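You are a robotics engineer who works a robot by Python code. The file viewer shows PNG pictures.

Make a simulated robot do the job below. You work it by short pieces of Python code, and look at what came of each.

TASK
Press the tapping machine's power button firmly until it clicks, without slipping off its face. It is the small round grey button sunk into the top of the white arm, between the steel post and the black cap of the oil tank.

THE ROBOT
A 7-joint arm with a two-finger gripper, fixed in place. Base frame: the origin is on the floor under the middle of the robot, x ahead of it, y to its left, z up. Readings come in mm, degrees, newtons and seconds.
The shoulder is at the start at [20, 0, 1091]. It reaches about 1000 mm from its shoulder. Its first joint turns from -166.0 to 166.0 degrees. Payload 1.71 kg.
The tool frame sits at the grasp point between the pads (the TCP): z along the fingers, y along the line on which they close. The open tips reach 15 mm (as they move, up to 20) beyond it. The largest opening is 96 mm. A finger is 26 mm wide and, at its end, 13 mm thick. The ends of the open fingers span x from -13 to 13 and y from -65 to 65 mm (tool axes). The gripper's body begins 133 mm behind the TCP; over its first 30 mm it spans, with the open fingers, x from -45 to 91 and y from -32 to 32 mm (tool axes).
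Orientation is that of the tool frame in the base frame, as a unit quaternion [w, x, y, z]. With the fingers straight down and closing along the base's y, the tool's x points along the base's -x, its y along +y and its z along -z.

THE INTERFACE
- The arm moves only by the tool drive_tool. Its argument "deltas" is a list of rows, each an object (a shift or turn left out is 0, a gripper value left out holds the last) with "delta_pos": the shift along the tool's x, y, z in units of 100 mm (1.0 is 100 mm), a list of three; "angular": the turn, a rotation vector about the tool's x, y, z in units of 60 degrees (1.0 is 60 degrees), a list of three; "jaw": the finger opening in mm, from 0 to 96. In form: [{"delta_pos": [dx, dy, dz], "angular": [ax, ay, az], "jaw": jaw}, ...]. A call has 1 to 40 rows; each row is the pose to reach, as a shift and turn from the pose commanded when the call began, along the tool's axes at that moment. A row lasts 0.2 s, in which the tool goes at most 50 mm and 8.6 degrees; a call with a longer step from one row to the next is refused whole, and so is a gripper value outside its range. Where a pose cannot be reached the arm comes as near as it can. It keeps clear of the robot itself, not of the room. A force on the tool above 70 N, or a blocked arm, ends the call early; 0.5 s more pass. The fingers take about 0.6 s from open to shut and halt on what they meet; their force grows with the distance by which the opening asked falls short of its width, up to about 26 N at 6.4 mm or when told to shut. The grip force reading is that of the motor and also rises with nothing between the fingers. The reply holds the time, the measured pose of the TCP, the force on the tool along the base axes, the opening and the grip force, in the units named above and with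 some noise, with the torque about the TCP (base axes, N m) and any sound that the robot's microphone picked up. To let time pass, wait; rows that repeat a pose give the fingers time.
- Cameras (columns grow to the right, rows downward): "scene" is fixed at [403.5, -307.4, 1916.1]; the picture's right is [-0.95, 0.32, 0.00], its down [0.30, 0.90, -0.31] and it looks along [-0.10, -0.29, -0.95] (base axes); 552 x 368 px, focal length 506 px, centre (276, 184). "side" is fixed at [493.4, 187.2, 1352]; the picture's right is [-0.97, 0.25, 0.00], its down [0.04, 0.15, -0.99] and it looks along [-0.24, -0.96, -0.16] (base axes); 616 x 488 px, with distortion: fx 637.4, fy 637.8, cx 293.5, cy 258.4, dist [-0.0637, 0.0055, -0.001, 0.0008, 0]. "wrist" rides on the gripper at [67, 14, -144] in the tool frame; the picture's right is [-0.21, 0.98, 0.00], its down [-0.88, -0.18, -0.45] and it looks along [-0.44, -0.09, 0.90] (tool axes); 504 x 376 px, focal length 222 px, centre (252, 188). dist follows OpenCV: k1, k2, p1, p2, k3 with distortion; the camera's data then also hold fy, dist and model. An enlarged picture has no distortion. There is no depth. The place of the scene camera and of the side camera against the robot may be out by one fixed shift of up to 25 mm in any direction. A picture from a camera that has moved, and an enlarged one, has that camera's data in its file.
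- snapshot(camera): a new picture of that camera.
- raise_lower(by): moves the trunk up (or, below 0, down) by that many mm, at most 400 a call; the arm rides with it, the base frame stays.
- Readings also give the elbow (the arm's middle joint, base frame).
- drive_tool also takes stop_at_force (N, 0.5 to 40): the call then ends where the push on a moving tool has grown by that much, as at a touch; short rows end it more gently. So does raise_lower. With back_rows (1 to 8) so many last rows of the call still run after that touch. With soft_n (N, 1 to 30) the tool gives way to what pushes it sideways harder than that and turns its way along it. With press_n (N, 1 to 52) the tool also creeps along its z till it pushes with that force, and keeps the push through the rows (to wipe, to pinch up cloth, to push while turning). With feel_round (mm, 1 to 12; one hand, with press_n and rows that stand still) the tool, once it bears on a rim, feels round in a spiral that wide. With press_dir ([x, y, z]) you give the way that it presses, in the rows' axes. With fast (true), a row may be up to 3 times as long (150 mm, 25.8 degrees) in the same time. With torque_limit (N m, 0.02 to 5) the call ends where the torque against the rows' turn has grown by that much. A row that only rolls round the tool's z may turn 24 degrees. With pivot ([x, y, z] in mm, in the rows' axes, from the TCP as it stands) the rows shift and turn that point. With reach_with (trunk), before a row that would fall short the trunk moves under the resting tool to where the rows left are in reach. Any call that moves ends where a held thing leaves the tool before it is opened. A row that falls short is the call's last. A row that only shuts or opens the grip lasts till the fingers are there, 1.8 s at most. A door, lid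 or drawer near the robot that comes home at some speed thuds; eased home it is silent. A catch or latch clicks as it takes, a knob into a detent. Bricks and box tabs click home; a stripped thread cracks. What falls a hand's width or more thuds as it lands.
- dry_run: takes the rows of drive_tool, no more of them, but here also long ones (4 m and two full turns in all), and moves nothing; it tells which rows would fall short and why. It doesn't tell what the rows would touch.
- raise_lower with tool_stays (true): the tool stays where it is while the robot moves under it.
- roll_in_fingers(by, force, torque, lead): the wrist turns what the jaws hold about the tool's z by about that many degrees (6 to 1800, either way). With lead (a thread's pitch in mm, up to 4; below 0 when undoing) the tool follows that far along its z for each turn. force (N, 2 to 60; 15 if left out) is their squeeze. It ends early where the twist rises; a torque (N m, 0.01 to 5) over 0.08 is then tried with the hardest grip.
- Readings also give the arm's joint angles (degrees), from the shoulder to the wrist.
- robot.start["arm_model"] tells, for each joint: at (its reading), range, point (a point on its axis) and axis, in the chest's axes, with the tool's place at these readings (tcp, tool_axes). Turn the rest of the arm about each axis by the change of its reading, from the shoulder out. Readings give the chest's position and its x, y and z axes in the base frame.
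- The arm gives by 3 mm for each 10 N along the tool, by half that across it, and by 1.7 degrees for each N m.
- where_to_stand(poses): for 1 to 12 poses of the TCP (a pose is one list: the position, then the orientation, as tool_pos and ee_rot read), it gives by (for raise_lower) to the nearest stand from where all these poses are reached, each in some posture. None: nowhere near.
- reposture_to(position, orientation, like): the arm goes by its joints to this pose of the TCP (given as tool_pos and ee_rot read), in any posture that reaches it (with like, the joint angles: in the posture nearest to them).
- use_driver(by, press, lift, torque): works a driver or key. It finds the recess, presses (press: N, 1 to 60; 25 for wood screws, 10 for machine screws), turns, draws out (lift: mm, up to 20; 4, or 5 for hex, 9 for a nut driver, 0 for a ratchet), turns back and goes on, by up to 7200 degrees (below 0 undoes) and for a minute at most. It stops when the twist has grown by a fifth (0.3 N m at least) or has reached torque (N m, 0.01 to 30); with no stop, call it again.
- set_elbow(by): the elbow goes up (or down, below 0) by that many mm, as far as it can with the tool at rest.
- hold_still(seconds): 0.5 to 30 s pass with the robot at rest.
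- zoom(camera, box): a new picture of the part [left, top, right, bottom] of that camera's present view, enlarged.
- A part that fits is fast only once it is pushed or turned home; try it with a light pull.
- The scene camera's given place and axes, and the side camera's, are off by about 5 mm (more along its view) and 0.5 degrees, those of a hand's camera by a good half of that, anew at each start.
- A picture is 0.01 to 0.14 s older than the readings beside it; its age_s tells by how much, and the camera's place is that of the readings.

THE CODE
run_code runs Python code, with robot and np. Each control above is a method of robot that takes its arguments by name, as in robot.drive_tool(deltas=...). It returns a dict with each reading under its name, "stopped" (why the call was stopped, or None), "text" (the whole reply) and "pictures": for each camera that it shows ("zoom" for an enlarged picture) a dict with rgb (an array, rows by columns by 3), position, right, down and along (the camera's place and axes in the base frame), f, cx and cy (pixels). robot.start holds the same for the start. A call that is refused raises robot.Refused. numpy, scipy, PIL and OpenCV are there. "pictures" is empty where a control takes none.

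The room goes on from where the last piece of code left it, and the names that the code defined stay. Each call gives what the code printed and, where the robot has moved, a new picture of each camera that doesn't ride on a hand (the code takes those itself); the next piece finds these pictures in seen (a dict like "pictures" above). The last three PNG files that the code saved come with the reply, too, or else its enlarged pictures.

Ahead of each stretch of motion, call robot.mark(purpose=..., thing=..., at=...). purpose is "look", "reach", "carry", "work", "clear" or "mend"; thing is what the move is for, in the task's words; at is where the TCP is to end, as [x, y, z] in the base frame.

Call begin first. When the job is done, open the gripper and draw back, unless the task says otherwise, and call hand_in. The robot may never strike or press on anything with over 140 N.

Request:
begin()

```text
The code runs in /workdir/runs/start0.
time: 0.0
tool_pos: [55.9, -514.8, 1276.0]
ee_rot: [-0.001, 0.0, 1.0, 0.0]
contact_force: [-0.8, 0.7, 0.6]
torque: [0.01, -0.03, -0.01]
finger_gap: 96.1
finger_force: 0.1
joint angles: [85.0, 21.8, -6.2, 60.8, 3.2, 97.4, -90.3]
elbow: [31.9, -186.2, 1450.9]
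trunk travel left (down, up): [-170.0, 216.0]
chest position: [17.9, -0.3, 1089.8]
chest axes: [[0.9999, -0.0003, -0.0164], [0.0003, 1.0, 0.0], [0.0164, 0.0, 0.9999]]
at 0 s; pictures: scene, side
```

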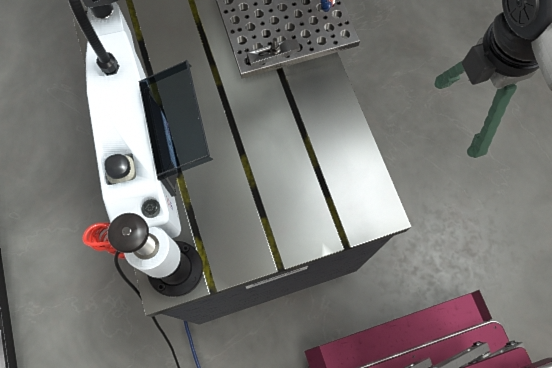

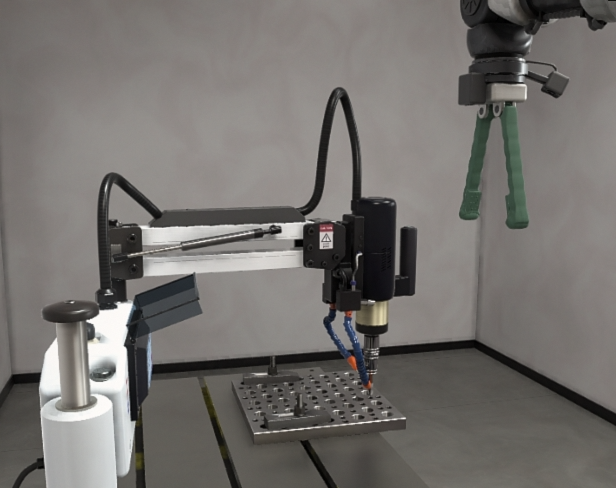

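```python
print(robot.start.keys())
print(robot.start['arm_model'])
z1=robot.zoom(camera='scene',box=[100,160,200,260])
z2=robot.zoom(camera='side',box=[30,290,160,420])
for z in (z1,z2):
    p=z['pictures']['zoom']; print({k:(v if k!='rgb' else v.shape) for k,v in p.items()})
w=robot.snapshot(camera='wrist')
from PIL import Image
Image.fromarray(z1['pictures']['zoom']['rgb']).save('a.png')
Image.fromarray(z2['pictures']['zoom']['rgb']).save('b.png')
Image.fromarray(w['pictures']['wrist']['rgb']).save('c.png')
print({k:(v if k!='rgb' else v.shape) for k,v in w['pictures']['wrist'].items()})
```

```text
dict_keys(['stopped', 'text', 'time', 'tool_pos', 'ee_rot', 'contact_force', 'torque', 'finger_gap', 'finger_force', 'joint angles', 'elbow', 'trunk travel left (down, up)', 'chest position', 'chest axes', 'pictures', 'arm_model'])
{'at': [84.98, 21.82, -6.16, 60.77, 3.19, 97.41, -90.26], 'range': [[-164.0, 164.0], [-84.0, 118.0], [-147.0, 147.0], [2.0, 147.0], [-164.0, 164.0], [-115.0, 115.0], [-172.0, 172.0]], 'point': [[4.8, 0.0, -168.9], [2.1, 0.0, 0.5], [4.1, -44.7, 112.7], [8.2, -184.8, 360.1], [8.2, -286.8, 412.4], [6.2, -514.3, 442.5], [8.4, -514.4, 372.5]], 'axis': [[0.0164, 0.0, -0.9999], [0.996, 0.0876, 0.0164], [0.0173, -0.3702, 0.9288], [0.9997, -0.0121, -0.0234], [-0.009, -0.9914, 0.1308], [0.9995, -0.0049, 0.0318], [0.0318, -0.0021, -0.9995]], 'slides': [False, False, False, False, False, False, False], 'tcp': [14.3, -514.8, 185.6], 'tool_axes': [[-0.9995, 0.0003, -0.0318], [0.0004, 1.0, -0.0021], [0.0318, -0.0021, -0.9995]]}
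{'position': array([ 403.5, -307.4, 1916.1]), 'right': array([-0.9489,  0.3156,  0.    ]), 'down': array([ 0.3001,  0.9024, -0.3093]), 'along': array([-0.0976, -0.2935, -0.951 ]), 'f': 1860.4, 'cx': 739.7, 'cy': 88.3, 'age_s': 0.028, 'rgb': (368, 552, 3)}
{'position': array([ 493.4,  187.2, 1352. ]), 'right': array([-0.9693,  0.2458,  0.    ]), 'down': array([ 0.0385,  0.1519, -0.9876]), 'along': array([-0.2427, -0.9573, -0.1567]), 'f': 2344.5, 'cx': 1047.3, 'cy': -116.9, 'age_s': 0.025, 'rgb': (488, 616, 3)}
{'position': array([ -10.8, -499.5, 1418.8]), 'right': array([ 0.2047,  0.9788, -0.0016]), 'down': array([ 0.8766, -0.1826,  0.4451]), 'along': array([ 0.4354, -0.0925, -0.8955]), 'f': 222.1, 'cx': 252.0, 'cy': 188.0, 'age_s': 0.029, 'rgb': (376, 504, 3)}
at 0 s; pictures: a.png, b.png, c.png
```

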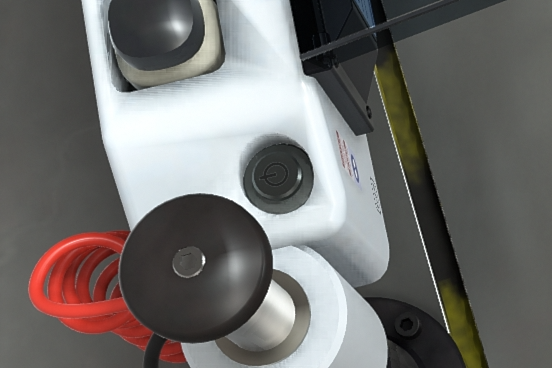

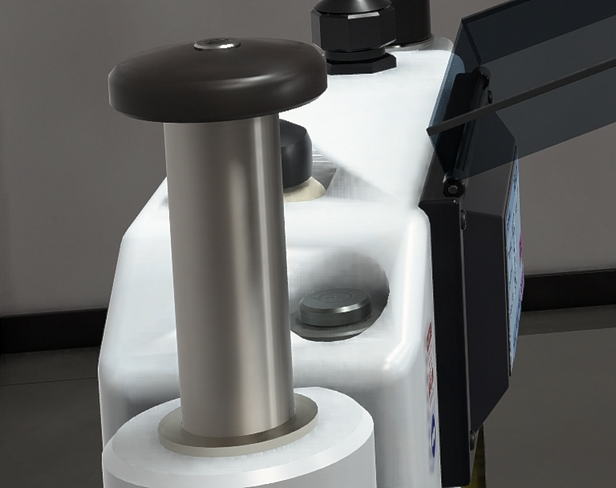

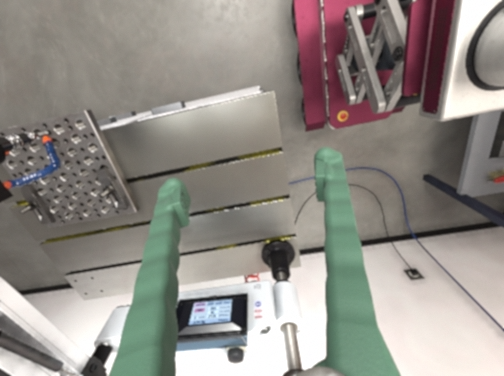

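```python
def Z(cam,box,name=None):
    p=robot.zoom(camera=cam,box=box)['pictures']['zoom']
    if name: Image.fromarray(p['rgb']).save(name)
    return p
def ray(p,u,v):
    d=np.array(p['along'])+np.array(p['right'])*(u-p['cx'])/p['f']+np.array(p['down'])*(v-p['cy'])/p.get('fy',p['f'])
    return np.array(p['position'],float),d/np.linalg.norm(d)
def tri(*rs):
    A=np.zeros((3,3));b=np.zeros(3)
    for o,d in rs:
        M=np.eye(3)-np.outer(d,d);A+=M;b+=M@o
    x=np.linalg.solve(A,b)
    return x,[np.linalg.norm(np.cross(x-o,d)) for o,d in rs]
def proj(p,x):
    r=np.array(x)-p['position'];z=r@p['along']
    return np.array([p['cx']+p['f']*(r@p['right'])/z,p['cy']+p['f']*(r@p['down'])/z])
pa=z1['pictures']['zoom'];pb=z2['pictures']['zoom']
print('button',tri(ray(pa,276,174),ray(pb,335,299)))
print('post top',tri(ray(pa,188,262),ray(pb,217,42)))
sa=Z('scene',[120,188,180,228],'a.png')
sb=Z('side',[70,345,135,397],'b.png')
for p in (sa,sb):print({k:(v if k!='rgb' else v.shape) for k,v in p.items()})
```

```text
button (array([ 536.03787184, -588.60681858, 1095.40229542]), [np.float64(2.6427048622743103), np.float64(2.6427048622739555)])
post top (array([ 562.06696669, -529.8429635 , 1196.39056226]), [np.float64(2.928773024401654), np.float64(2.9287730244019015)])
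{'position': array([ 403.5, -307.4, 1916.1]), 'right': array([-0.9489,  0.3156,  0.    ]), 'down': array([ 0.3001,  0.9024, -0.3093]), 'along': array([-0.0976, -0.2935, -0.951 ]), 'f': 4650.9, 'cx': 1435.2, 'cy': -36.8, 'age_s': 0.028, 'rgb': (368, 552, 3)}
{'position': array([ 493.4,  187.2, 1352. ]), 'right': array([-0.9693,  0.2458,  0.    ]), 'down': array([ 0.0385,  0.1519, -0.9876]), 'along': array([-0.2427, -0.9573, -0.1567]), 'f': 5838.1, 'cx': 2074.5, 'cy': -797.8, 'age_s': 0.025, 'rgb': (488, 616, 3)}
at 0 s; pictures: a.png, b.png
```

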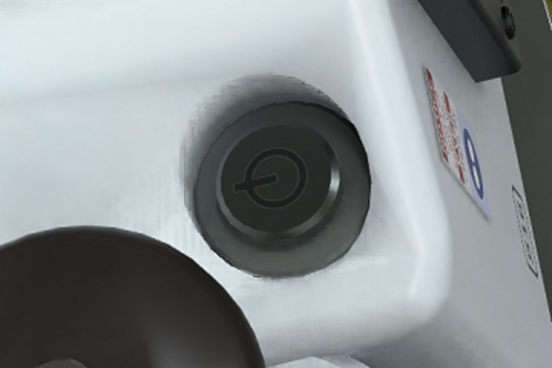

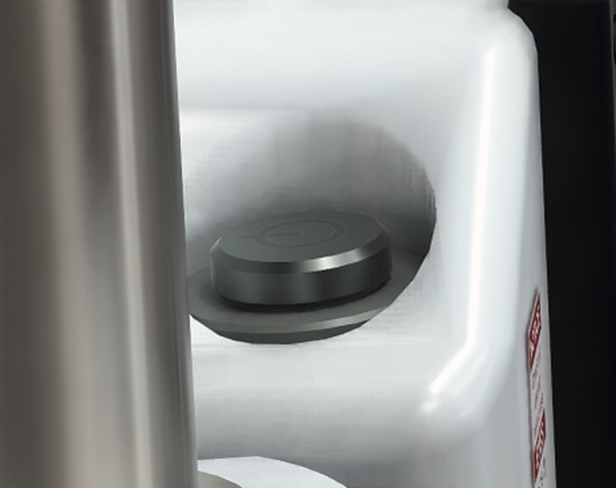

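```python
fa=Z('scene',[410,50,552,170],'a.png')
fb=Z('side',[440,150,550,240],'b.png')
for p in (fa,fb):print({k:(v if k!='rgb' else v.shape) for k,v in p.items()})
t=np.array(robot.start['tool_pos'])
for s in(-1,1):
    for yy in (48,56,65):
        x=t+[0,s*yy,-15]
        print(s,yy,proj(fa,x),proj(fb,x))
```

```text
{'position': array([ 403.5, -307.4, 1916.1]), 'right': array([-0.9489,  0.3156,  0.    ]), 'down': array([ 0.3001,  0.9024, -0.3093]), 'along': array([-0.0976, -0.2935, -0.951 ]), 'f': 1550.3, 'cx': -294.4, 'cy': 410.9, 'age_s': 0.028, 'rgb': (368, 552, 3)}
{'position': array([ 493.4,  187.2, 1352. ]), 'right': array([-0.9693,  0.2458,  0.    ]), 'down': array([ 0.0385,  0.1519, -0.9876]), 'along': array([-0.2427, -0.9573, -0.1567]), 'f': 3415.8, 'cx': -780.7, 'cy': 586.4, 'age_s': 0.025, 'rgb': (488, 616, 3)}
-1 48 [233.53285665 130.94394636] [195.94089793 419.78045397]
-1 56 [226.51358831 116.59621472] [179.16183381 416.38259535]
-1 65 [218.67038108 100.56431126] [160.64481192 412.63279011]
1 48 [321.41767645 310.58486444] [424.14260191 465.99263379]
1 56 [329.06014807 326.20645439] [445.72188057 470.36256393]
1 65 [337.71932464 343.90623954] [470.53959762 475.3882968 ]
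at 0 s; pictures: a.png, b.png
```

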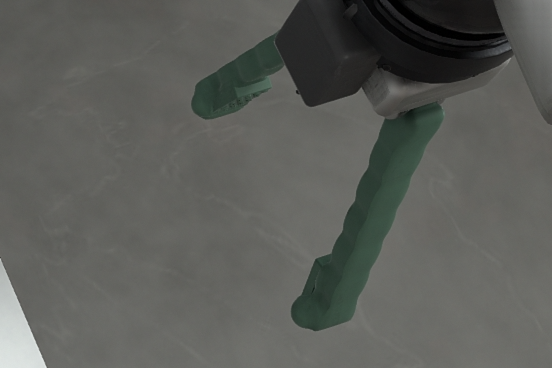

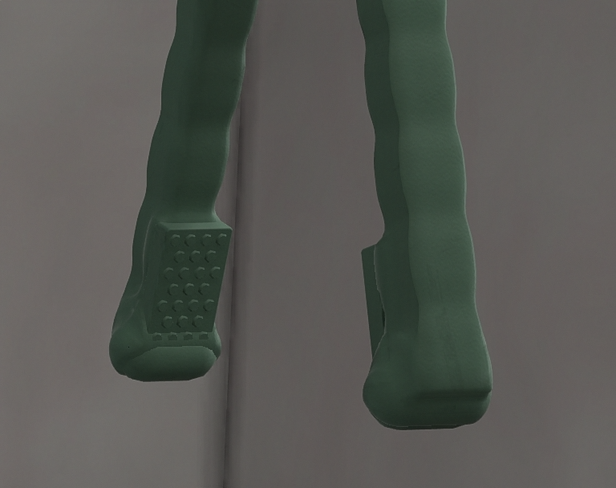

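```python
f1=tri(ray(fa,207,103),ray(fb,165,374));f2=tri(ray(fa,309,314),ray(fb,427,422))
print(f1,f2,(f1[0]+f2[0])/2, t+[0,0,-15])
print('button',tri(ray(sa,276,179),ray(sb,300,235)))
qa=Z('scene',[70,50,230,300],'a.png')
qb=Z('side',[20,260,220,440],'b.png')
qc=Z('wrist',[200,260,340,376],'c.png')
for p in (qa,qb,qc):print({k:(v if k!='rgb' else v.shape) for k,v in p.items()})
```

```text
(array([  62.53591254, -574.99867513, 1270.33992896]), [np.float64(4.135246533608915), np.float64(4.135246533608798)]) (array([  62.89836389, -463.09549369, 1270.16898029]), [np.float64(4.0113177819352135), np.float64(4.0113177819351735)]) [  62.71713821 -519.04708441 1270.25445463] [  55.9 -514.8 1261. ]
button (array([ 536.05499582, -588.13186939, 1095.95193076]), [np.float64(2.679336606320048), np.float64(2.679336606320262)])
{'position': array([ 403.5, -307.4, 1916.1]), 'right': array([-0.9489,  0.3156,  0.    ]), 'down': array([ 0.3001,  0.9024, -0.3093]), 'along': array([-0.0976, -0.2935, -0.951 ]), 'f': 744.1, 'cx': 406.3, 'cy': 197.2, 'age_s': 0.028, 'rgb': (368, 552, 3)}
{'position': array([ 493.4,  187.2, 1352. ]), 'right': array([-0.9693,  0.2458,  0.    ]), 'down': array([ 0.0385,  0.1519, -0.9876]), 'along': array([-0.2427, -0.9573, -0.1567]), 'f': 1694.2, 'cx': 776.2, 'cy': -4.3, 'age_s': 0.025, 'rgb': (488, 616, 3)}
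{'position': array([ -10.8, -499.5, 1418.8]), 'right': array([ 0.2047,  0.9788, -0.0016]), 'down': array([ 0.8766, -0.1826,  0.4451]), 'along': array([ 0.4354, -0.0925, -0.8955]), 'f': 719.9, 'cx': 193.7, 'cy': -233.4, 'age_s': 0.029, 'rgb': (376, 504, 3)}
at 0 s; pictures: a.png, b.png, c.png
```

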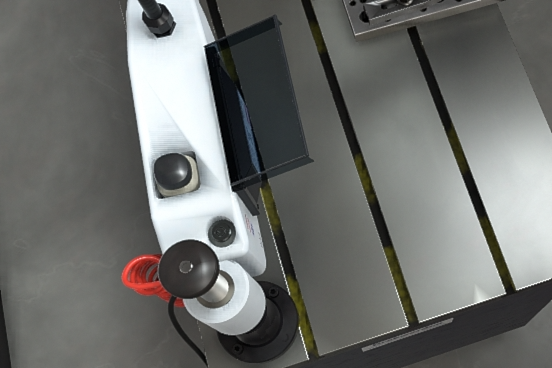

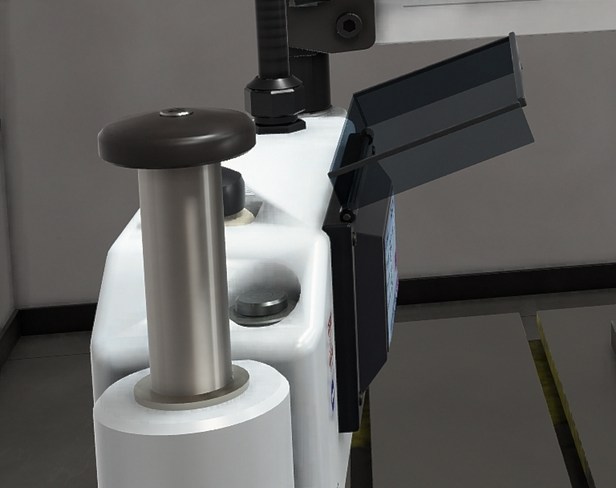

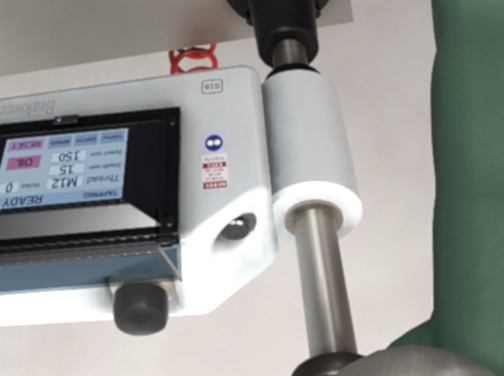

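```python
ga=Z('side',[445,60,545,240],'a.png')
gb=Z('wrist',[140,130,360,260],'b.png')
gc=Z('wrist',[240,310,300,355],'c.png')
for p in (ga,gb,gc):print({k:(v if k!='rgb' else v.shape) for k,v in p.items()})
print(tri(ray(qc,237,229),ray(sa,276,179)),tri(ray(qc,237,229),ray(sb,300,235)))
for n,a,b in [('visor near outer',(311,160),(523,103)),('visor far outer',(277,16),(513,35)),('visor near inner',(233,189),(330,176)),('oil cap',(172,170),(215,170)),('gland',(155,17),(273,85))]:
    print(n,tri(ray(qa,*a),ray(qb,*b)))
```

```text
{'position': array([ 493.4,  187.2, 1352. ]), 'right': array([-0.9693,  0.2458,  0.    ]), 'down': array([ 0.0385,  0.1519, -0.9876]), 'along': array([-0.2427, -0.9573, -0.1567]), 'f': 1701.4, 'cx': -235.5, 'cy': 536.8, 'age_s': 0.025, 'rgb': (488, 616, 3)}
{'position': array([ -10.8, -499.5, 1418.8]), 'right': array([ 0.2047,  0.9788, -0.0016]), 'down': array([ 0.8766, -0.1826,  0.4451]), 'along': array([ 0.4354, -0.0925, -0.8955]), 'f': 508.8, 'cx': 256.6, 'cy': 172.0, 'age_s': 0.029, 'rgb': (376, 504, 3)}
{'position': array([ -10.8, -499.5, 1418.8]), 'right': array([ 0.2047,  0.9788, -0.0016]), 'down': array([ 0.8766, -0.1826,  0.4451]), 'along': array([ 0.4354, -0.0925, -0.8955]), 'f': 1855.8, 'cx': 101.6, 'cy': -1019.4, 'age_s': 0.029, 'rgb': (376, 504, 3)}
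(array([ 533.47392474, -584.78653066, 1092.07228608]), [np.float64(4.312892142050696), np.float64(4.312892142050745)]) (array([ 536.22278325, -582.01188391, 1094.07183292]), [np.float64(4.639830659510527), np.float64(4.639830659510526)])
visor near outer (array([ 413.43330272, -608.18040975, 1174.6307092 ]), [np.float64(2.8779279174519274), np.float64(2.877927917451881)])
visor far outer (array([ 401.12620635, -788.44511439, 1175.14631476]), [np.float64(2.545599195846881), np.float64(2.5455991958467576)])
visor near inner (array([ 504.12689321, -615.2007501 , 1142.79759337]), [np.float64(2.604076811274677), np.float64(2.604076811274607)])
oil cap (array([ 561.29614734, -660.0225574 , 1138.04650426]), [np.float64(0.2934210153343314), np.float64(0.29342101533458514)])
gland (array([ 539.25163493, -856.75173967, 1138.44456253]), [np.float64(2.402677840225131), np.float64(2.4026778402251163)])
at 0 s; pictures: a.png, b.png, c.png
```

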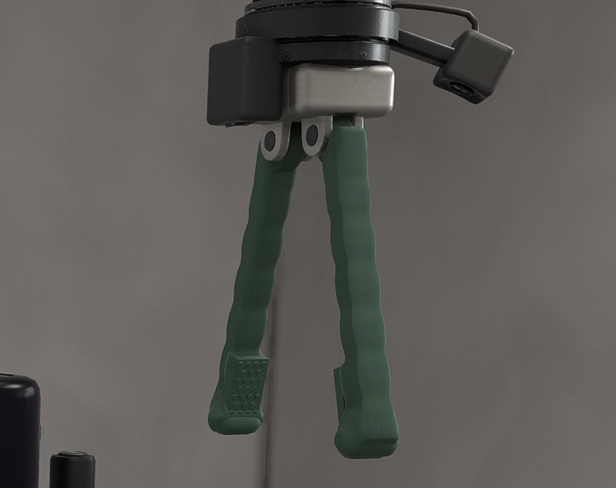

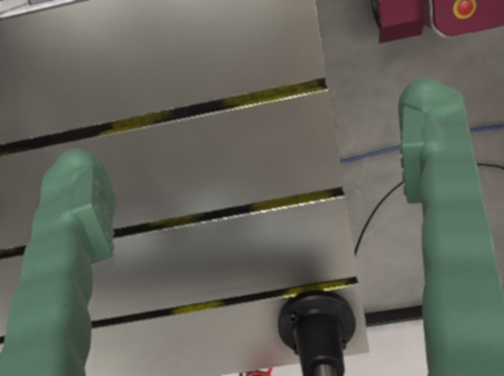

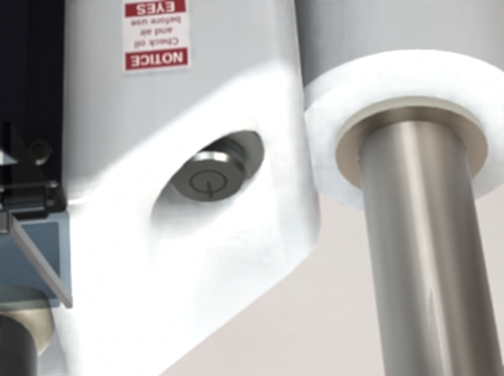

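```python
import cv2
from scipy.spatial.transform import Rotation as Rot
B0=np.array([536,-588,1096.])
def anchor(p,u,v,ref):
    o,d=ray(p,u,v);return o+d*((ref-o)@d)
def draw(p,curves,name,scale=1):
    im=p['rgb'].copy()
    for c,col in curves:
        for x in c:
            q=proj(p,x);cv2.circle(im,(int(round(q[0])),int(round(q[1]))),1,col,-1)
    Image.fromarray(im).save(name)
th=np.linspace(0,2*np.pi,48,endpoint=False)
def circ(c,r,h=0,sl=0):
    return [c+[r*np.cos(a),r*np.sin(a),h-sl*r*np.sin(a)] for a in th]
for p,uv,n,ref in[(sa,(276,179),'a.png',B0),(sb,(300,235),'b.png',B0),(gc,(208,181),'c.png',B0-[7,-4,8])]:
    c=anchor(p,*uv,ref);print(c)
    draw(p,[(circ(c,10.3),(255,0,0)),(circ(c,17,1,0.63),(0,200,0)),(circ(c,17,-8),(0,0,255))],n)
def Rq(q):return Rot.from_quat([q[1],q[2],q[3],q[0]])
def Qr(R):
    q=R.as_quat();return [q[3],q[0],q[1],q[2]]
R0=Rq(robot.start['ee_rot'])
Rd=Rot.from_euler('z',70,degrees=True)*Rq([0,0,1,0])
print(Rd.as_matrix())
print(robot.where_to_stand(poses=[[529,-584,z]+Qr(Rd) for z in (1260,1150,1100)])['text'])
def row(p0,R0,p,R,jaw=None):
    r={'delta_pos':(R0.inv().apply(np.array(p)-p0)/100).tolist(),'angular':(np.degrees((R0.inv()*R).as_rotvec())/60).tolist()}
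    if jaw is not None:r['jaw']=float(jaw)
    return r
print(robot.dry_run(deltas=[row(t,R0,[529,-584,z],Rd) for z in (1260,1150,1100)])['text'])
```

```text
[ 533.39358261 -588.11993864 1095.62839942]
[ 538.69435501 -587.97756118 1096.40942434]
[ 532.43607229 -582.25550936 1093.29088783]
[[-0.34202014 -0.93969262  0.        ]
 [-0.93969262  0.34202014  0.        ]
 [-0.          0.         -1.        ]]
by: None
would fall short: row 1, 2, 3 (row 1: joint 6 at its end (1 is at the shoulder); short by 240.0 mm and 35.0 degrees; no clear posture reaches the last pose from here; it does with the tool turned by [-27.0, -13.0, 0.0] degrees about the base axes; with reach_with the robot looks for a place from which the rows are in reach)
at 0 s; pictures: scene, side, a.png, b.png, c.png
```

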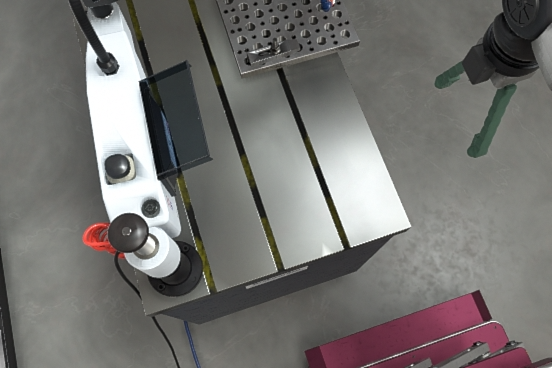

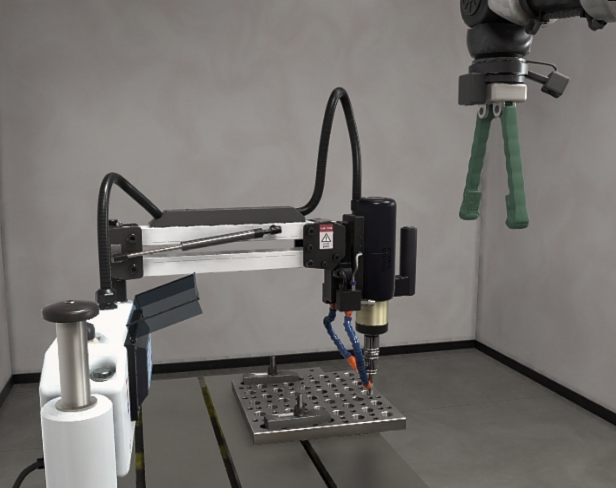

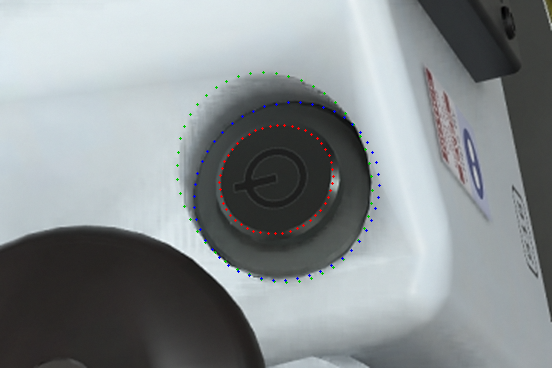

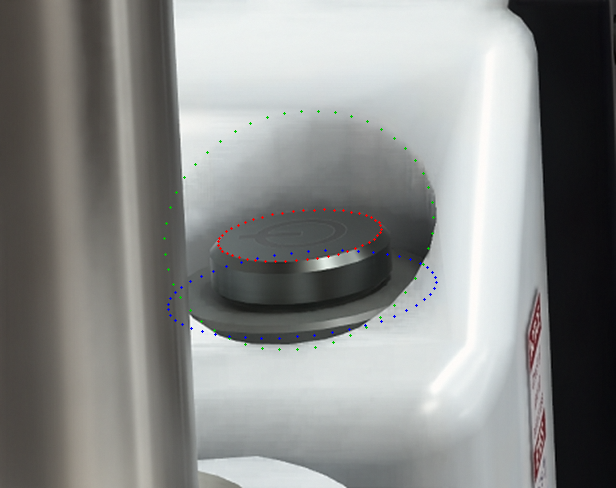

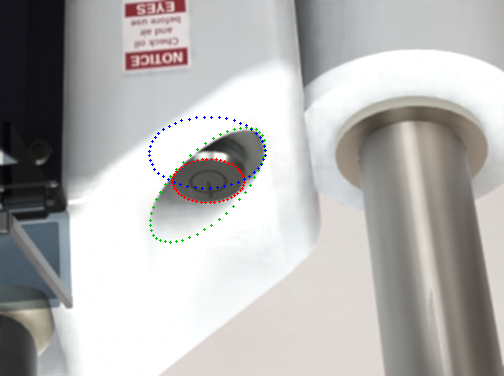

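```python
am=robot.start['arm_model']
def fk(q):
    R=Rot.identity();T=np.zeros(3);pts=[]
    for i in range(7):
        a=np.array(am['axis'][i]);p=np.array(am['point'][i]);pts.append(R.apply(p)+T)
        r=Rot.from_rotvec(a/np.linalg.norm(a)*np.radians(q[i]-am['at'][i]))
        T=R.apply(p-r.apply(p))+T;R=R*r
    return R.apply(am['tcp'])+T,R*Rot.from_matrix(np.array(am['tool_axes']).T),np.array(pts)
for e in (2,10,20,30,40,50,60):
    q=list(am['at']);q[3]=e;P=fk(q)[2];print(e,np.linalg.norm(P[5]-P[1]))
B=np.array([530,-584,1089.])
def ori(yaw,lean):
    return Rot.from_euler('z',yaw,degrees=True)*Rot.from_euler('x',-lean,degrees=True)*Rq([0,0,1,0])
def tcp_for(tip,R,jaw):
    # tip: lowest point of the tool -y finger
    return np.array(tip)+[0,0,6.5]-R.apply([0,-(jaw/2+7),11.5])
print(ori(60,10).as_matrix())
for jaw in (50,):
  for lean in (4,6,8,10,12,15,18,22):
    R=ori(60,lean)
    ps=[tcp_for(B+[0,0,h],R,jaw).tolist()+Qr(R) for h in (40,0,-20)]
    print(jaw,lean,np.round(ps[1][:3]),robot.where_to_stand(poses=ps)['text'])
```

```text
2 741.1972435166025
10 743.892616799249
20 742.2040870926278
30 734.9101511416183
40 722.0676264858529
50 703.7766835889571
60 680.180305806767
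[[-5.00000000e-01 -8.52868532e-01  1.50383733e-01]
 [-8.66025404e-01  4.92403877e-01 -8.68240888e-02]
 [ 1.38777878e-17 -1.73648178e-01 -9.84807753e-01]]
50 4 [ 502. -568. 1105.] by: None
50 6 [ 501. -567. 1104.] by: None
50 8 [ 501. -567. 1102.] by: None
50 10 [ 501. -567. 1101.] by: None
50 12 [ 501. -567. 1100.] by: 200.0
50 15 [ 501. -567. 1098.] by: 200.0
50 18 [ 501. -567. 1097.] by: 200.0
50 22 [ 501. -567. 1094.] by: 200.0
at 0 s; pictures: scene, side
```

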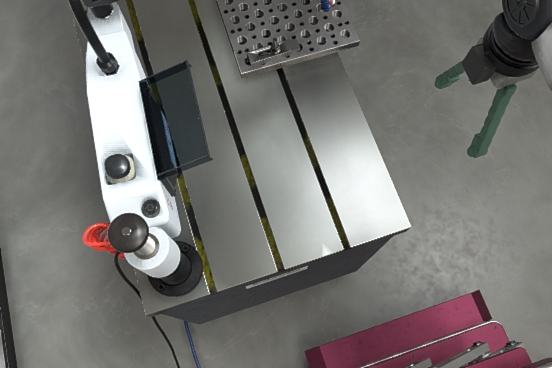

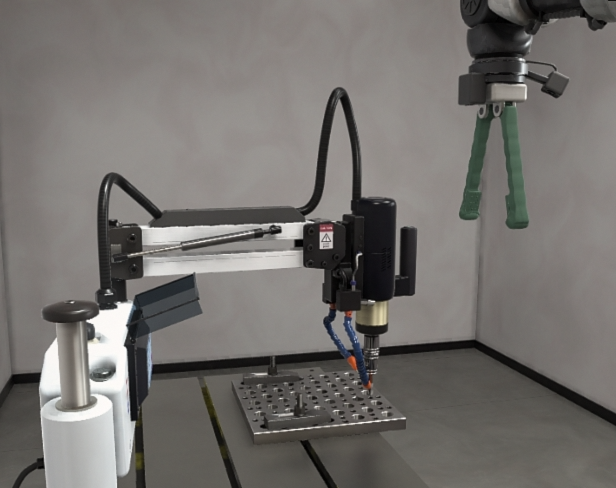

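```python
JAW=50;Rp=ori(60,13)
hover=tcp_for(B+[0,0,30],Rp,JAW)
robot.mark(purpose='reach',thing="tapping machine's power button",at=hover.tolist())
r=robot.raise_lower(by=200,tool_stays=True);print(r['text'])
p0=np.array(r['tool_pos']);Rc=Rq(r['ee_rot'])
u=np.array([-0.866,0.5,0]);v=np.array([0.5,0.866,0])
C=[p0,p0+[170,0,0],hover+70*u+[0,0,100],hover]
N=20;rows=[];path=[]
for i in range(1,N+1):
    s=i/N;s=3*s*s-2*s**3
    p=(1-s)**3*C[0]+3*s*(1-s)**2*C[1]+3*s*s*(1-s)*C[2]+s**3*C[3]
    k=min(1,s/0.8);R=Rc*Rot.from_rotvec((Rc.inv()*Rp).as_rotvec()*k);j=96+(JAW-96)*k
    rows.append(row(p0,Rc,p,R,j));path.append((p,R,j))
sh=B-B0
vis=np.array([a*(b*np.array([413,-608,1175])+(1-b)*np.array([504,-615,1143]))+(1-a)*(b*np.array([401,-788,1175])+(1-b)*np.array([492,-795,1143])) for a in np.linspace(0,1,20) for b in np.linspace(0,1,20)])+sh
cap=np.array(circ(np.array([562,-530,1185.]),32))+sh
for p,R,j in path:
    F=np.array([p+R.apply([0,sg*((1-a)*(j/2+7)+a*20),12-145*a]) for sg in(-1,1) for a in np.linspace(0,1,30)])
    d=lambda A,Bb:np.min(np.linalg.norm(A[:,None]-Bb[None],axis=2))
    print(np.round(p),round(d(F,vis)-13),round(d(F,cap)-13),round(d(np.array([p+R.apply([67,14,-144])]),vis)-30))
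print(robot.dry_run(deltas=rows)['text'])
```

```text
time: 3.6
tool_pos: [56.0, -514.0, 1275.8]
ee_rot: [-0.001, 0.0, 1.0, -0.001]
contact_force: [-0.5, 0.0, 0.1]
torque: [0.03, 0.0, -0.01]
finger_gap: 96.1
finger_force: 0.0
joint angles: [84.4, 23.1, -5.9, 92.7, 3.5, 64.2, -91.3]
elbow: [32.8, -194.1, 1645.9]
trunk travel left (down, up): [-370.0, 16.0]
chest position: [21.3, 0.3, 1288.0]
chest axes: [[0.9999, 0.0, -0.0164], [0.0, 1.0, 0.0], [0.0164, 0.0, 0.9999]]
[  60. -514. 1276.] 349 461 466
[  70. -514. 1276.] 337 449 457
[  87. -514. 1275.] 319 430 443
[ 110. -515. 1274.] 294 404 424
[ 138. -515. 1272.] 265 374 401
[ 170. -517. 1269.] 231 338 374
[ 206. -518. 1265.] 195 300 344
[ 243. -521. 1258.] 158 259 311
[ 282. -524. 1250.] 121 218 278
[ 319. -527. 1240.] 87 177 244
[ 355. -532. 1229.] 61 139 212
[ 388. -536. 1215.] 48 103 182
[ 417. -542. 1201.] 46 73 156
[ 442. -547. 1187.] 43 48 132
[ 462. -552. 1172.] 36 34 114
[ 477. -557. 1159.] 29 26 99
[ 488. -561. 1147.] 26 22 87
[ 495. -564. 1138.] 27 20 78
[ 499. -566. 1132.] 28 19 73
[ 501. -567. 1130.] 28 19 71
every row is in reach
at 4 s; pictures: scene, side
```

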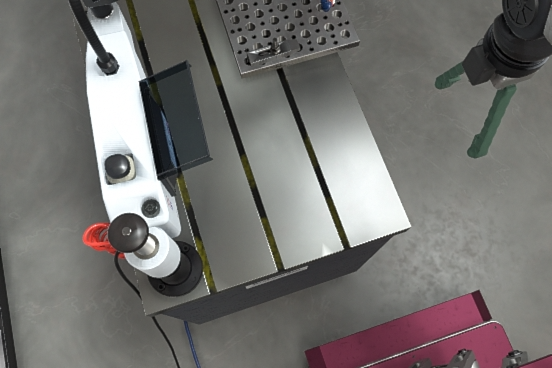

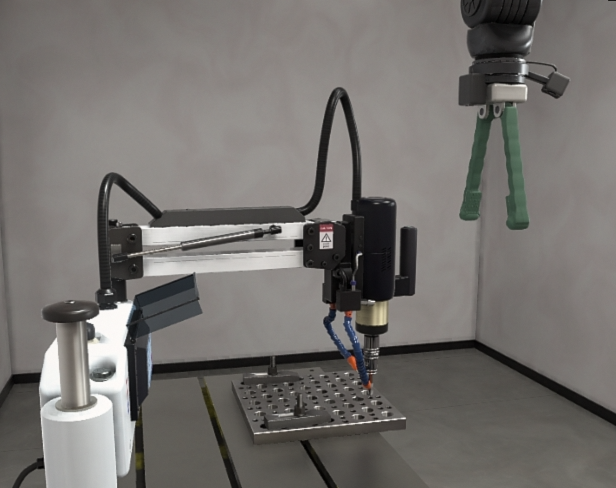

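```python
r=robot.drive_tool(deltas=rows);print(r['text'])
w1=robot.snapshot(camera='wrist')['pictures']['wrist'];Image.fromarray(w1['rgb']).save('a.png')
c=proj(w1,B);print(c)
w1z=Z('wrist',[int(c[0]-50),int(c[1]-30),int(c[0]+50),int(c[1]+45)],'b.png')
s1=Z('side',[50,300,190,411],'c.png')
r1=r
for p in (w1z,s1):print({k:(v_ if k!='rgb' else v_.shape) for k,v_ in p.items()})
```

```text
time: 8.6
tool_pos: [500.0, -565.9, 1131.0]
ee_rot: [0.056, -0.496, 0.861, -0.099]
contact_force: [-0.3, 0.7, -0.8]
torque: [0.04, -0.01, 0.01]
finger_gap: 51.2
finger_force: 0.1
joint angles: [58.3, 54.9, 12.3, 59.7, -5.6, 53.3, -109.4]
elbow: [211.3, -295.2, 1489.2]
joints allow a turn about the tool's z of: [310.0, -80.0]
trunk travel left (down, up): [-370.0, 16.0]
chest position: [21.3, 0.3, 1288.1]
chest axes: [[0.9999, 0.0, -0.0164], [0.0, 1.0, -0.0001], [0.0164, 0.0001, 0.9999]]
[225.67987386 164.91437682]
{'position': array([ 427.2, -599.5, 1268.5]), 'right': array([-0.7217,  0.6559, -0.2214]), 'down': array([0.509 , 0.7196, 0.4723]), 'along': array([ 0.4691,  0.2282, -0.8532]), 'f': 1113.5, 'cx': 387.4, 'cy': 270.7, 'age_s': 0.035, 'rgb': (376, 504, 3)}
{'position': array([ 493.4,  187.2, 1352. ]), 'right': array([-0.9693,  0.2458,  0.    ]), 'down': array([ 0.0385,  0.1519, -0.9876]), 'along': array([-0.2427, -0.9573, -0.1567]), 'f': 2738.6, 'cx': 1061.9, 'cy': -178.5, 'age_s': 0.032, 'rgb': (488, 616, 3)}
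at 9 s; pictures: scene, side, a.png, b.png, c.png
```

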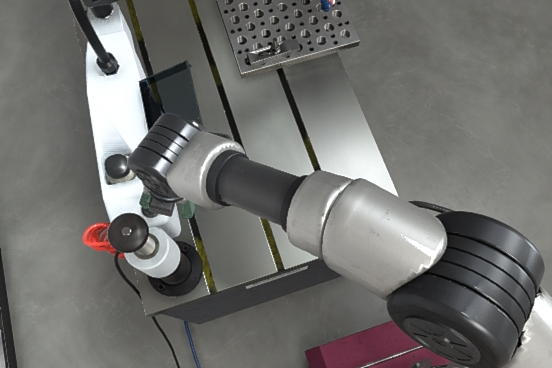

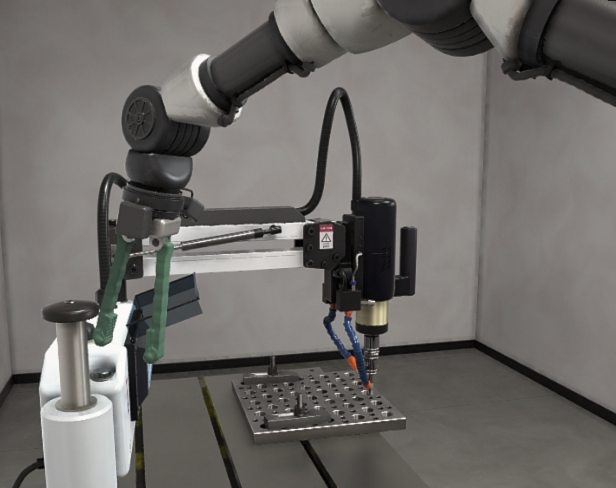

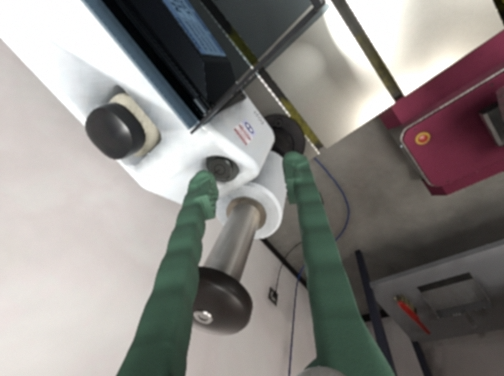

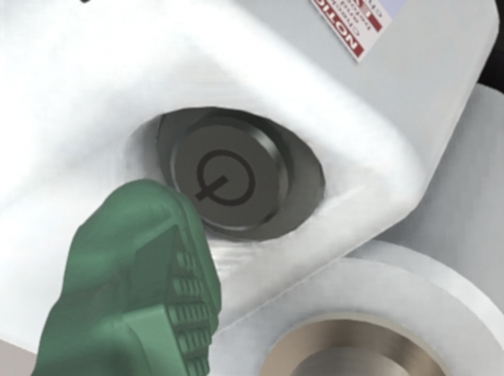

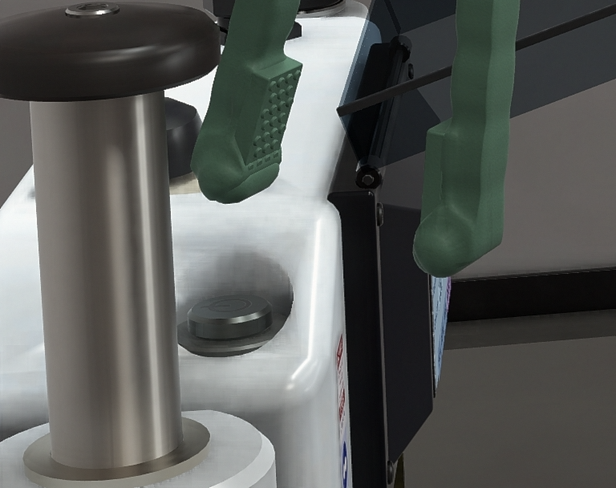

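```python
p1=np.array(r1['tool_pos']);R1=Rq(r1['ee_rot'])
s2=Z('side',[82,315,172,386])
w2=Z('wrist',[180,120,320,225])
def tips(p,R,y=32.6,z=11.5,x=6.5):
    return [p+R.apply([sx*x,sy*y,z]) for sy in(-1,1) for sx in(-1,1)]
def drawt(p,cs,rad,name,shift=np.zeros(3),k=2,extra=[]):
    im=cv2.resize(p['rgb'],None,fx=k,fy=k,interpolation=cv2.INTER_CUBIC)
    for c in cs:
        c=c+shift;d=c-p['position'];d/=np.linalg.norm(d);e1=np.cross(d,[0,0,1]);e1/=np.linalg.norm(e1);e2=np.cross(d,e1)
        print(name,np.round(proj(p,c)*k))
        for a in th:
            q=proj(p,c+rad*(e1*np.cos(a)+e2*np.sin(a)))*k;cv2.circle(im,(int(q[0]),int(q[1])),1,(255,0,0),-1)
    for x in extra:
        q=proj(p,x+shift)*k;cv2.circle(im,(int(q[0]),int(q[1])),1,(255,255,0),-1)
    Image.fromarray(im).save(name)
drawt(s2,tips(p1,R1),7,'a.png',np.array([9,-4,7.]))
drawt(w2,tips(p1,R1),7,'b.png')
print(tri(ray(w1z,226,178),ray(gc,208,181)))
o,d=ray(s1,228,305);print(tri(ray(w1z,226,178),(o-[9,-4,7],d)))
```

```text
a.png [207. 372.]
a.png [289. 332.]
a.png [856. 593.]
a.png [929. 548.]
b.png [240. 513.]
b.png [206. 407.]
b.png [830. 401.]
b.png [815. 288.]
(array([ 537.86706486, -583.69339684, 1089.75856832]), [np.float64(0.6334899244485386), np.float64(0.633489924448563)])
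(array([ 532.79849155, -584.18973815, 1091.43510191]), [np.float64(3.207960072836503), np.float64(3.2079600728365727)])
at 9 s; pictures: a.png, b.png
```

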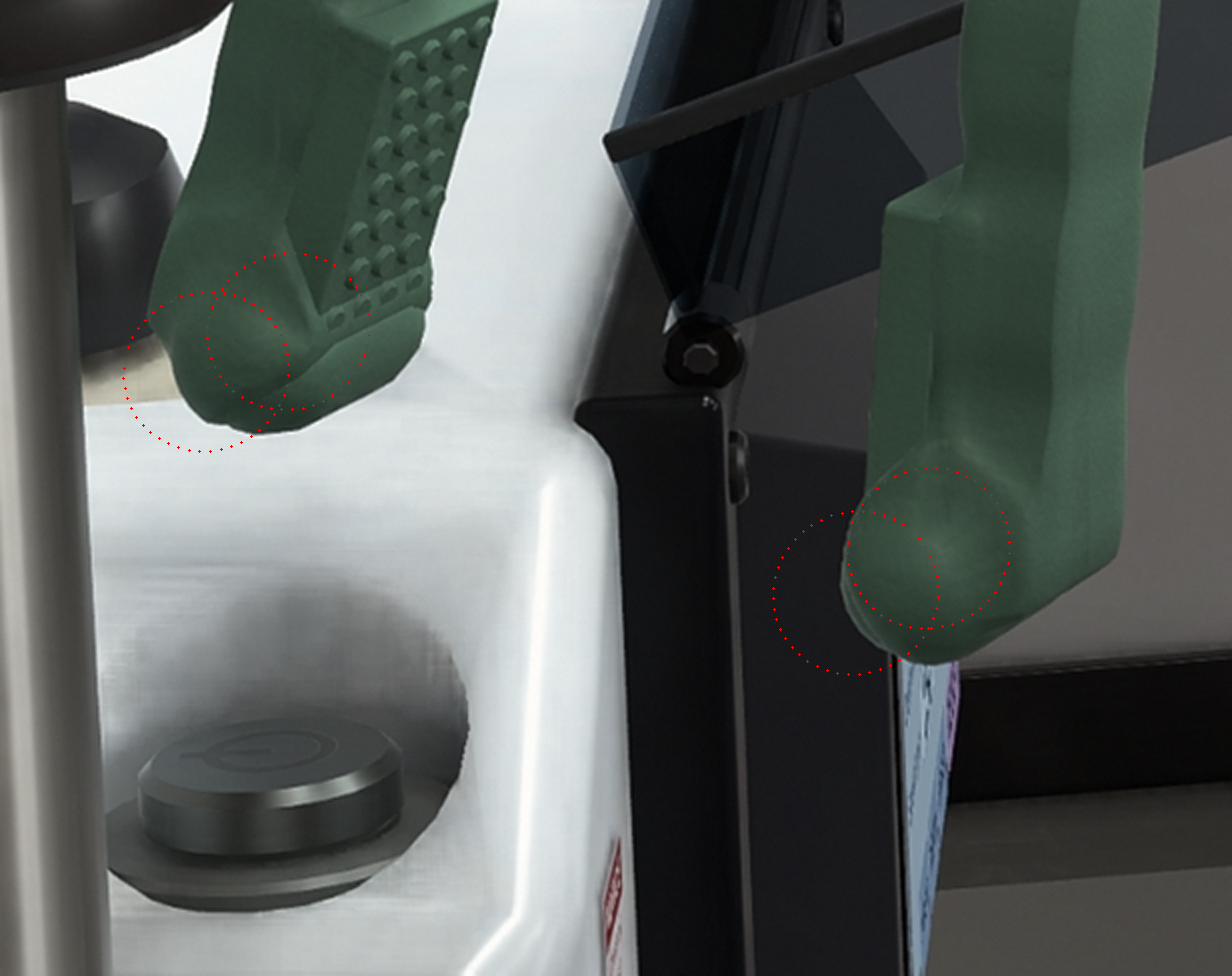

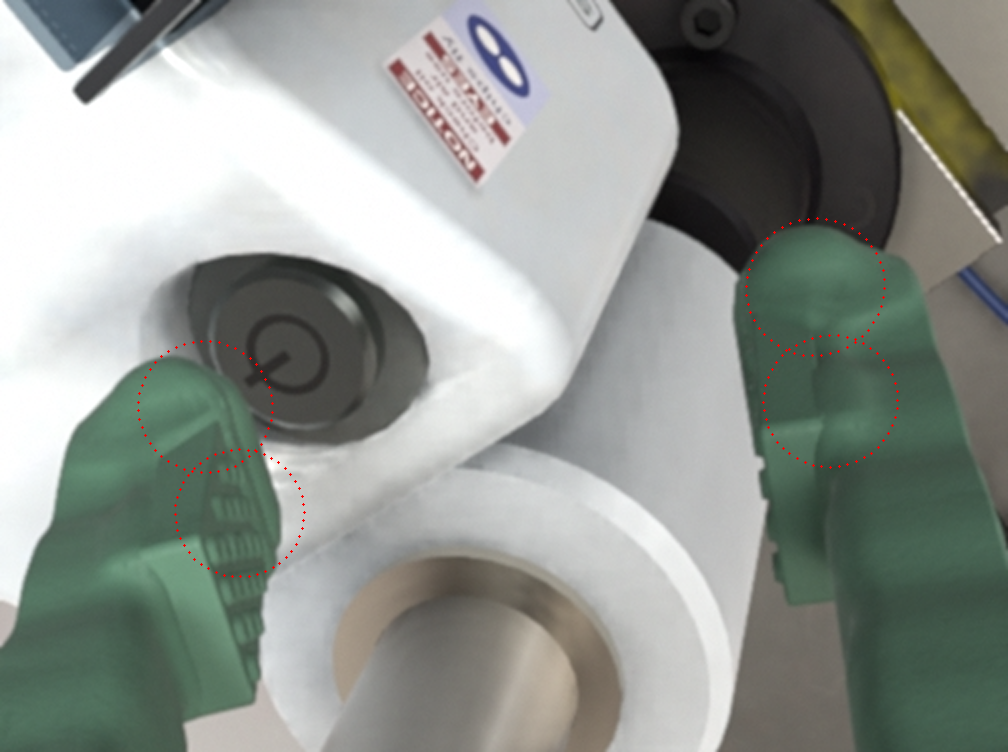

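```python
tipm=p1+R1.apply([0,-32.6,11.5])
tipw=anchor(w2,201/2,474/2,tipm);print('tip model',tipm,'tip by wrist',tipw,R1.inv().apply(tipw-p1))
tips_=anchor(s2,299/2,333/2,tipw+[4,-4,7]);shs=tips_-tipw;print('side shift',shs)
o,d=ray(s2,272/2,750/2)
Bw,e=tri(ray(w2,287/2,354/2),(o-shs,d));print(Bw,e,'button - tip',Bw-tipw)
drawt(w2,[tipw+R1.apply([s*6.8,0,0]) for s in(-1,1)],6.5,'b.png',extra=circ(Bw,10.3)+circ(Bw,16.5,1,0.63))
drawt(s2,[tipw+R1.apply([s*6.8,0,0]) for s in(-1,1)],6.5,'a.png',shs,extra=circ(Bw,10.3)+circ(Bw,16.5,1,0.63))
sc=Z('scene',[120,180,210,240],'c.png')
```

```text
tip model [ 529.71280109 -583.14658744 1127.16402906] tip by wrist [ 531.90311381 -583.77860977 1128.73376651] [ -0.54970708 -35.10943775  10.46968839]
side shift [ 2.45477221 -3.98477134  6.6533405 ]
[ 536.54770709 -584.41450203 1090.294541  ] [np.float64(0.6275436909344304), np.float64(0.6275436909345273)] button - tip [  4.64459328  -0.63589226 -38.43922551]
b.png [219. 528.]
b.png [182. 418.]
a.png [256. 354.]
a.png [340. 312.]
at 9 s; pictures: b.png, a.png, c.png
```

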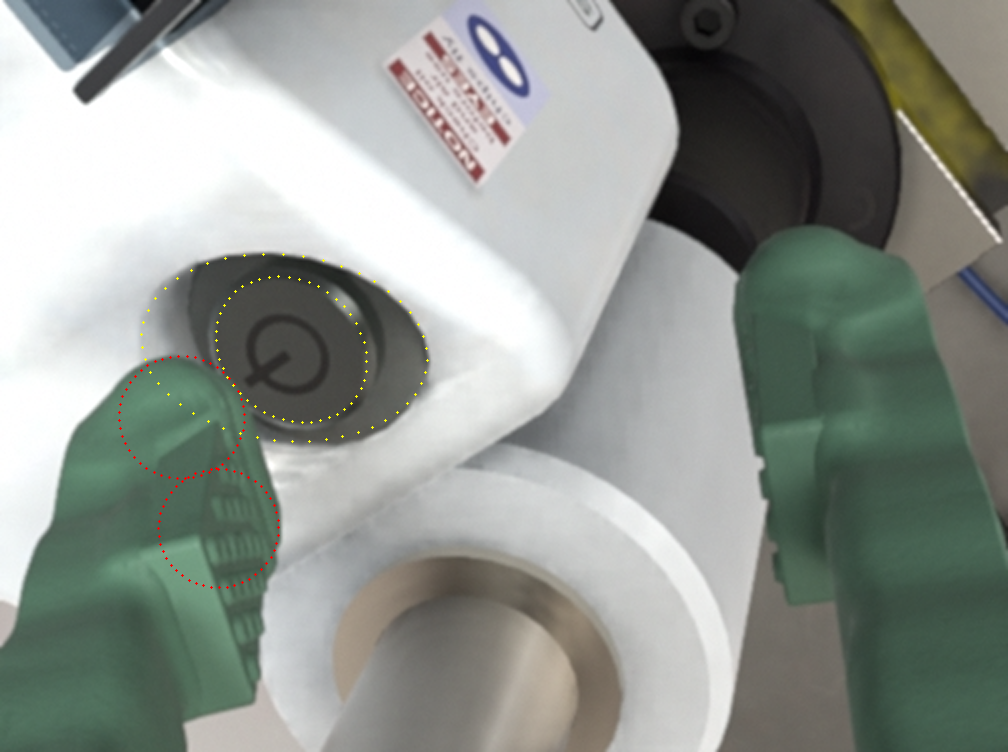

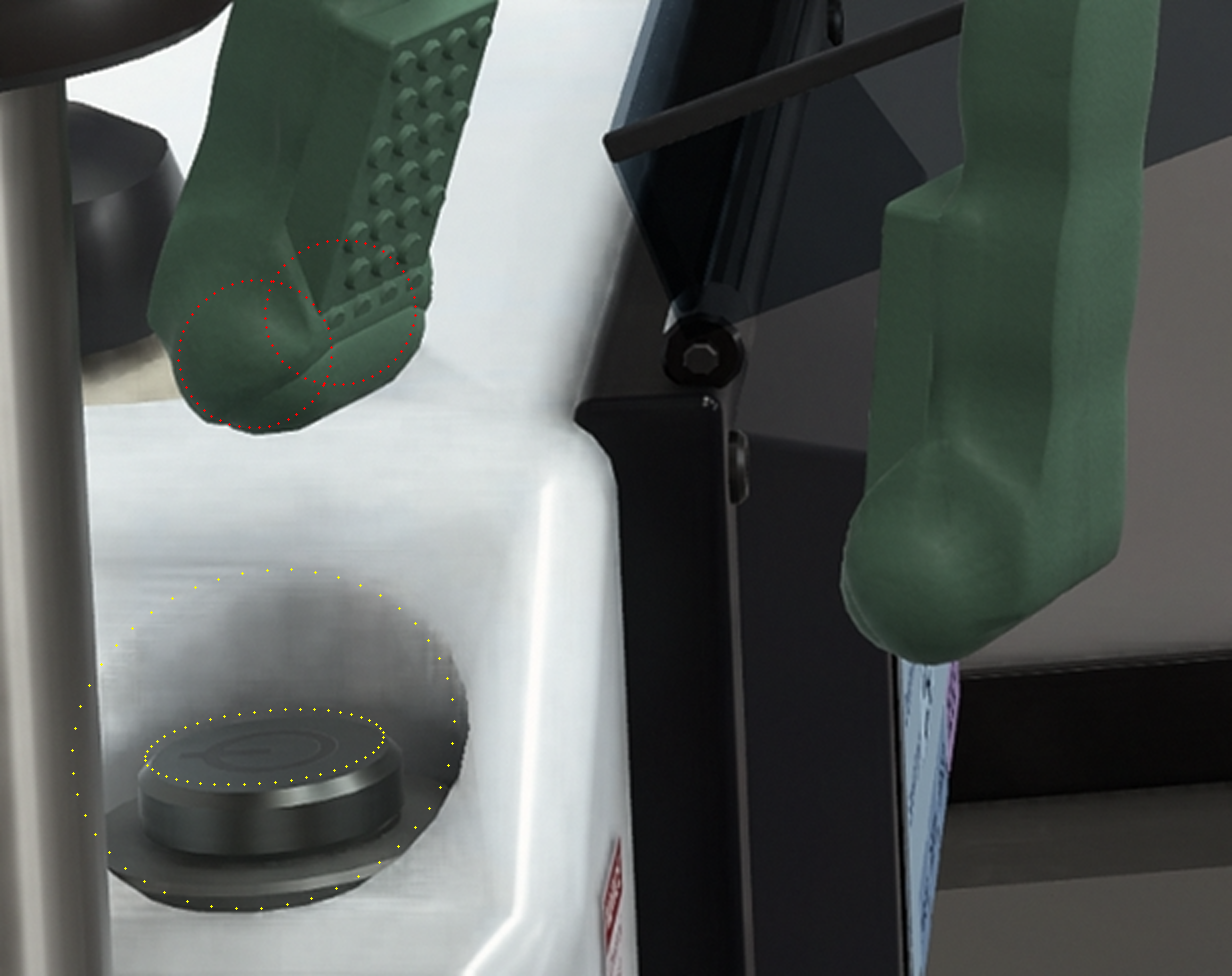

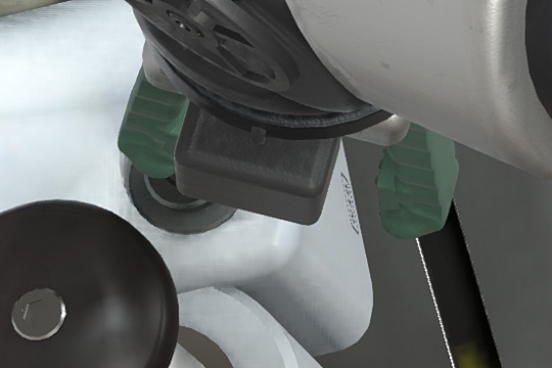

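```python
disp0=Z('wrist',[130,0,270,105])
def drow(d,R=R1):return {'delta_pos':(R.inv().apply(np.array(d,float))/100).tolist()}
robot.mark(purpose='reach',thing="tapping machine's power button",at=(p1+[4,0.3,-32]).tolist())
zs=[4,9,14,19,23,26,28,29.5,30.5,31.3,32.1,32.9,33.7,34.5]
rows=[drow([4*min(1,z/19),0.3*min(1,z/19),-z]) for z in zs]
r=robot.drive_tool(deltas=rows,stop_at_force=3);print(r['text']);r2=r
s3=Z('side',[82,335,152,391],'a.png')
w3=Z('wrist',[160,145,260,220],'b.png')
print(np.array(r['tool_pos'])-p1)
```

```text
time: 11.8
tool_pos: [503.1, -568.4, 1097.5]
ee_rot: [0.056, -0.496, 0.861, -0.099]
contact_force: [-0.4, 0.9, 2.3]
torque: [0.01, -0.09, 0.03]
finger_gap: 51.2
finger_force: 0.1
joint angles: [58.1, 57.6, 12.1, 60.0, -6.0, 50.2, -109.3]
elbow: [215.3, -301.7, 1472.4]
joints allow a turn about the tool's z of: [310.0, -80.0]
trunk travel left (down, up): [-370.0, 16.0]
chest position: [21.3, 0.3, 1288.1]
chest axes: [[0.9999, 0.0, -0.0164], [0.0, 1.0, -0.0001], [0.0164, 0.0001, 0.9999]]
heard: click
[  3.1  -2.5 -33.5]
at 12 s; pictures: scene, side, a.png, b.png
```

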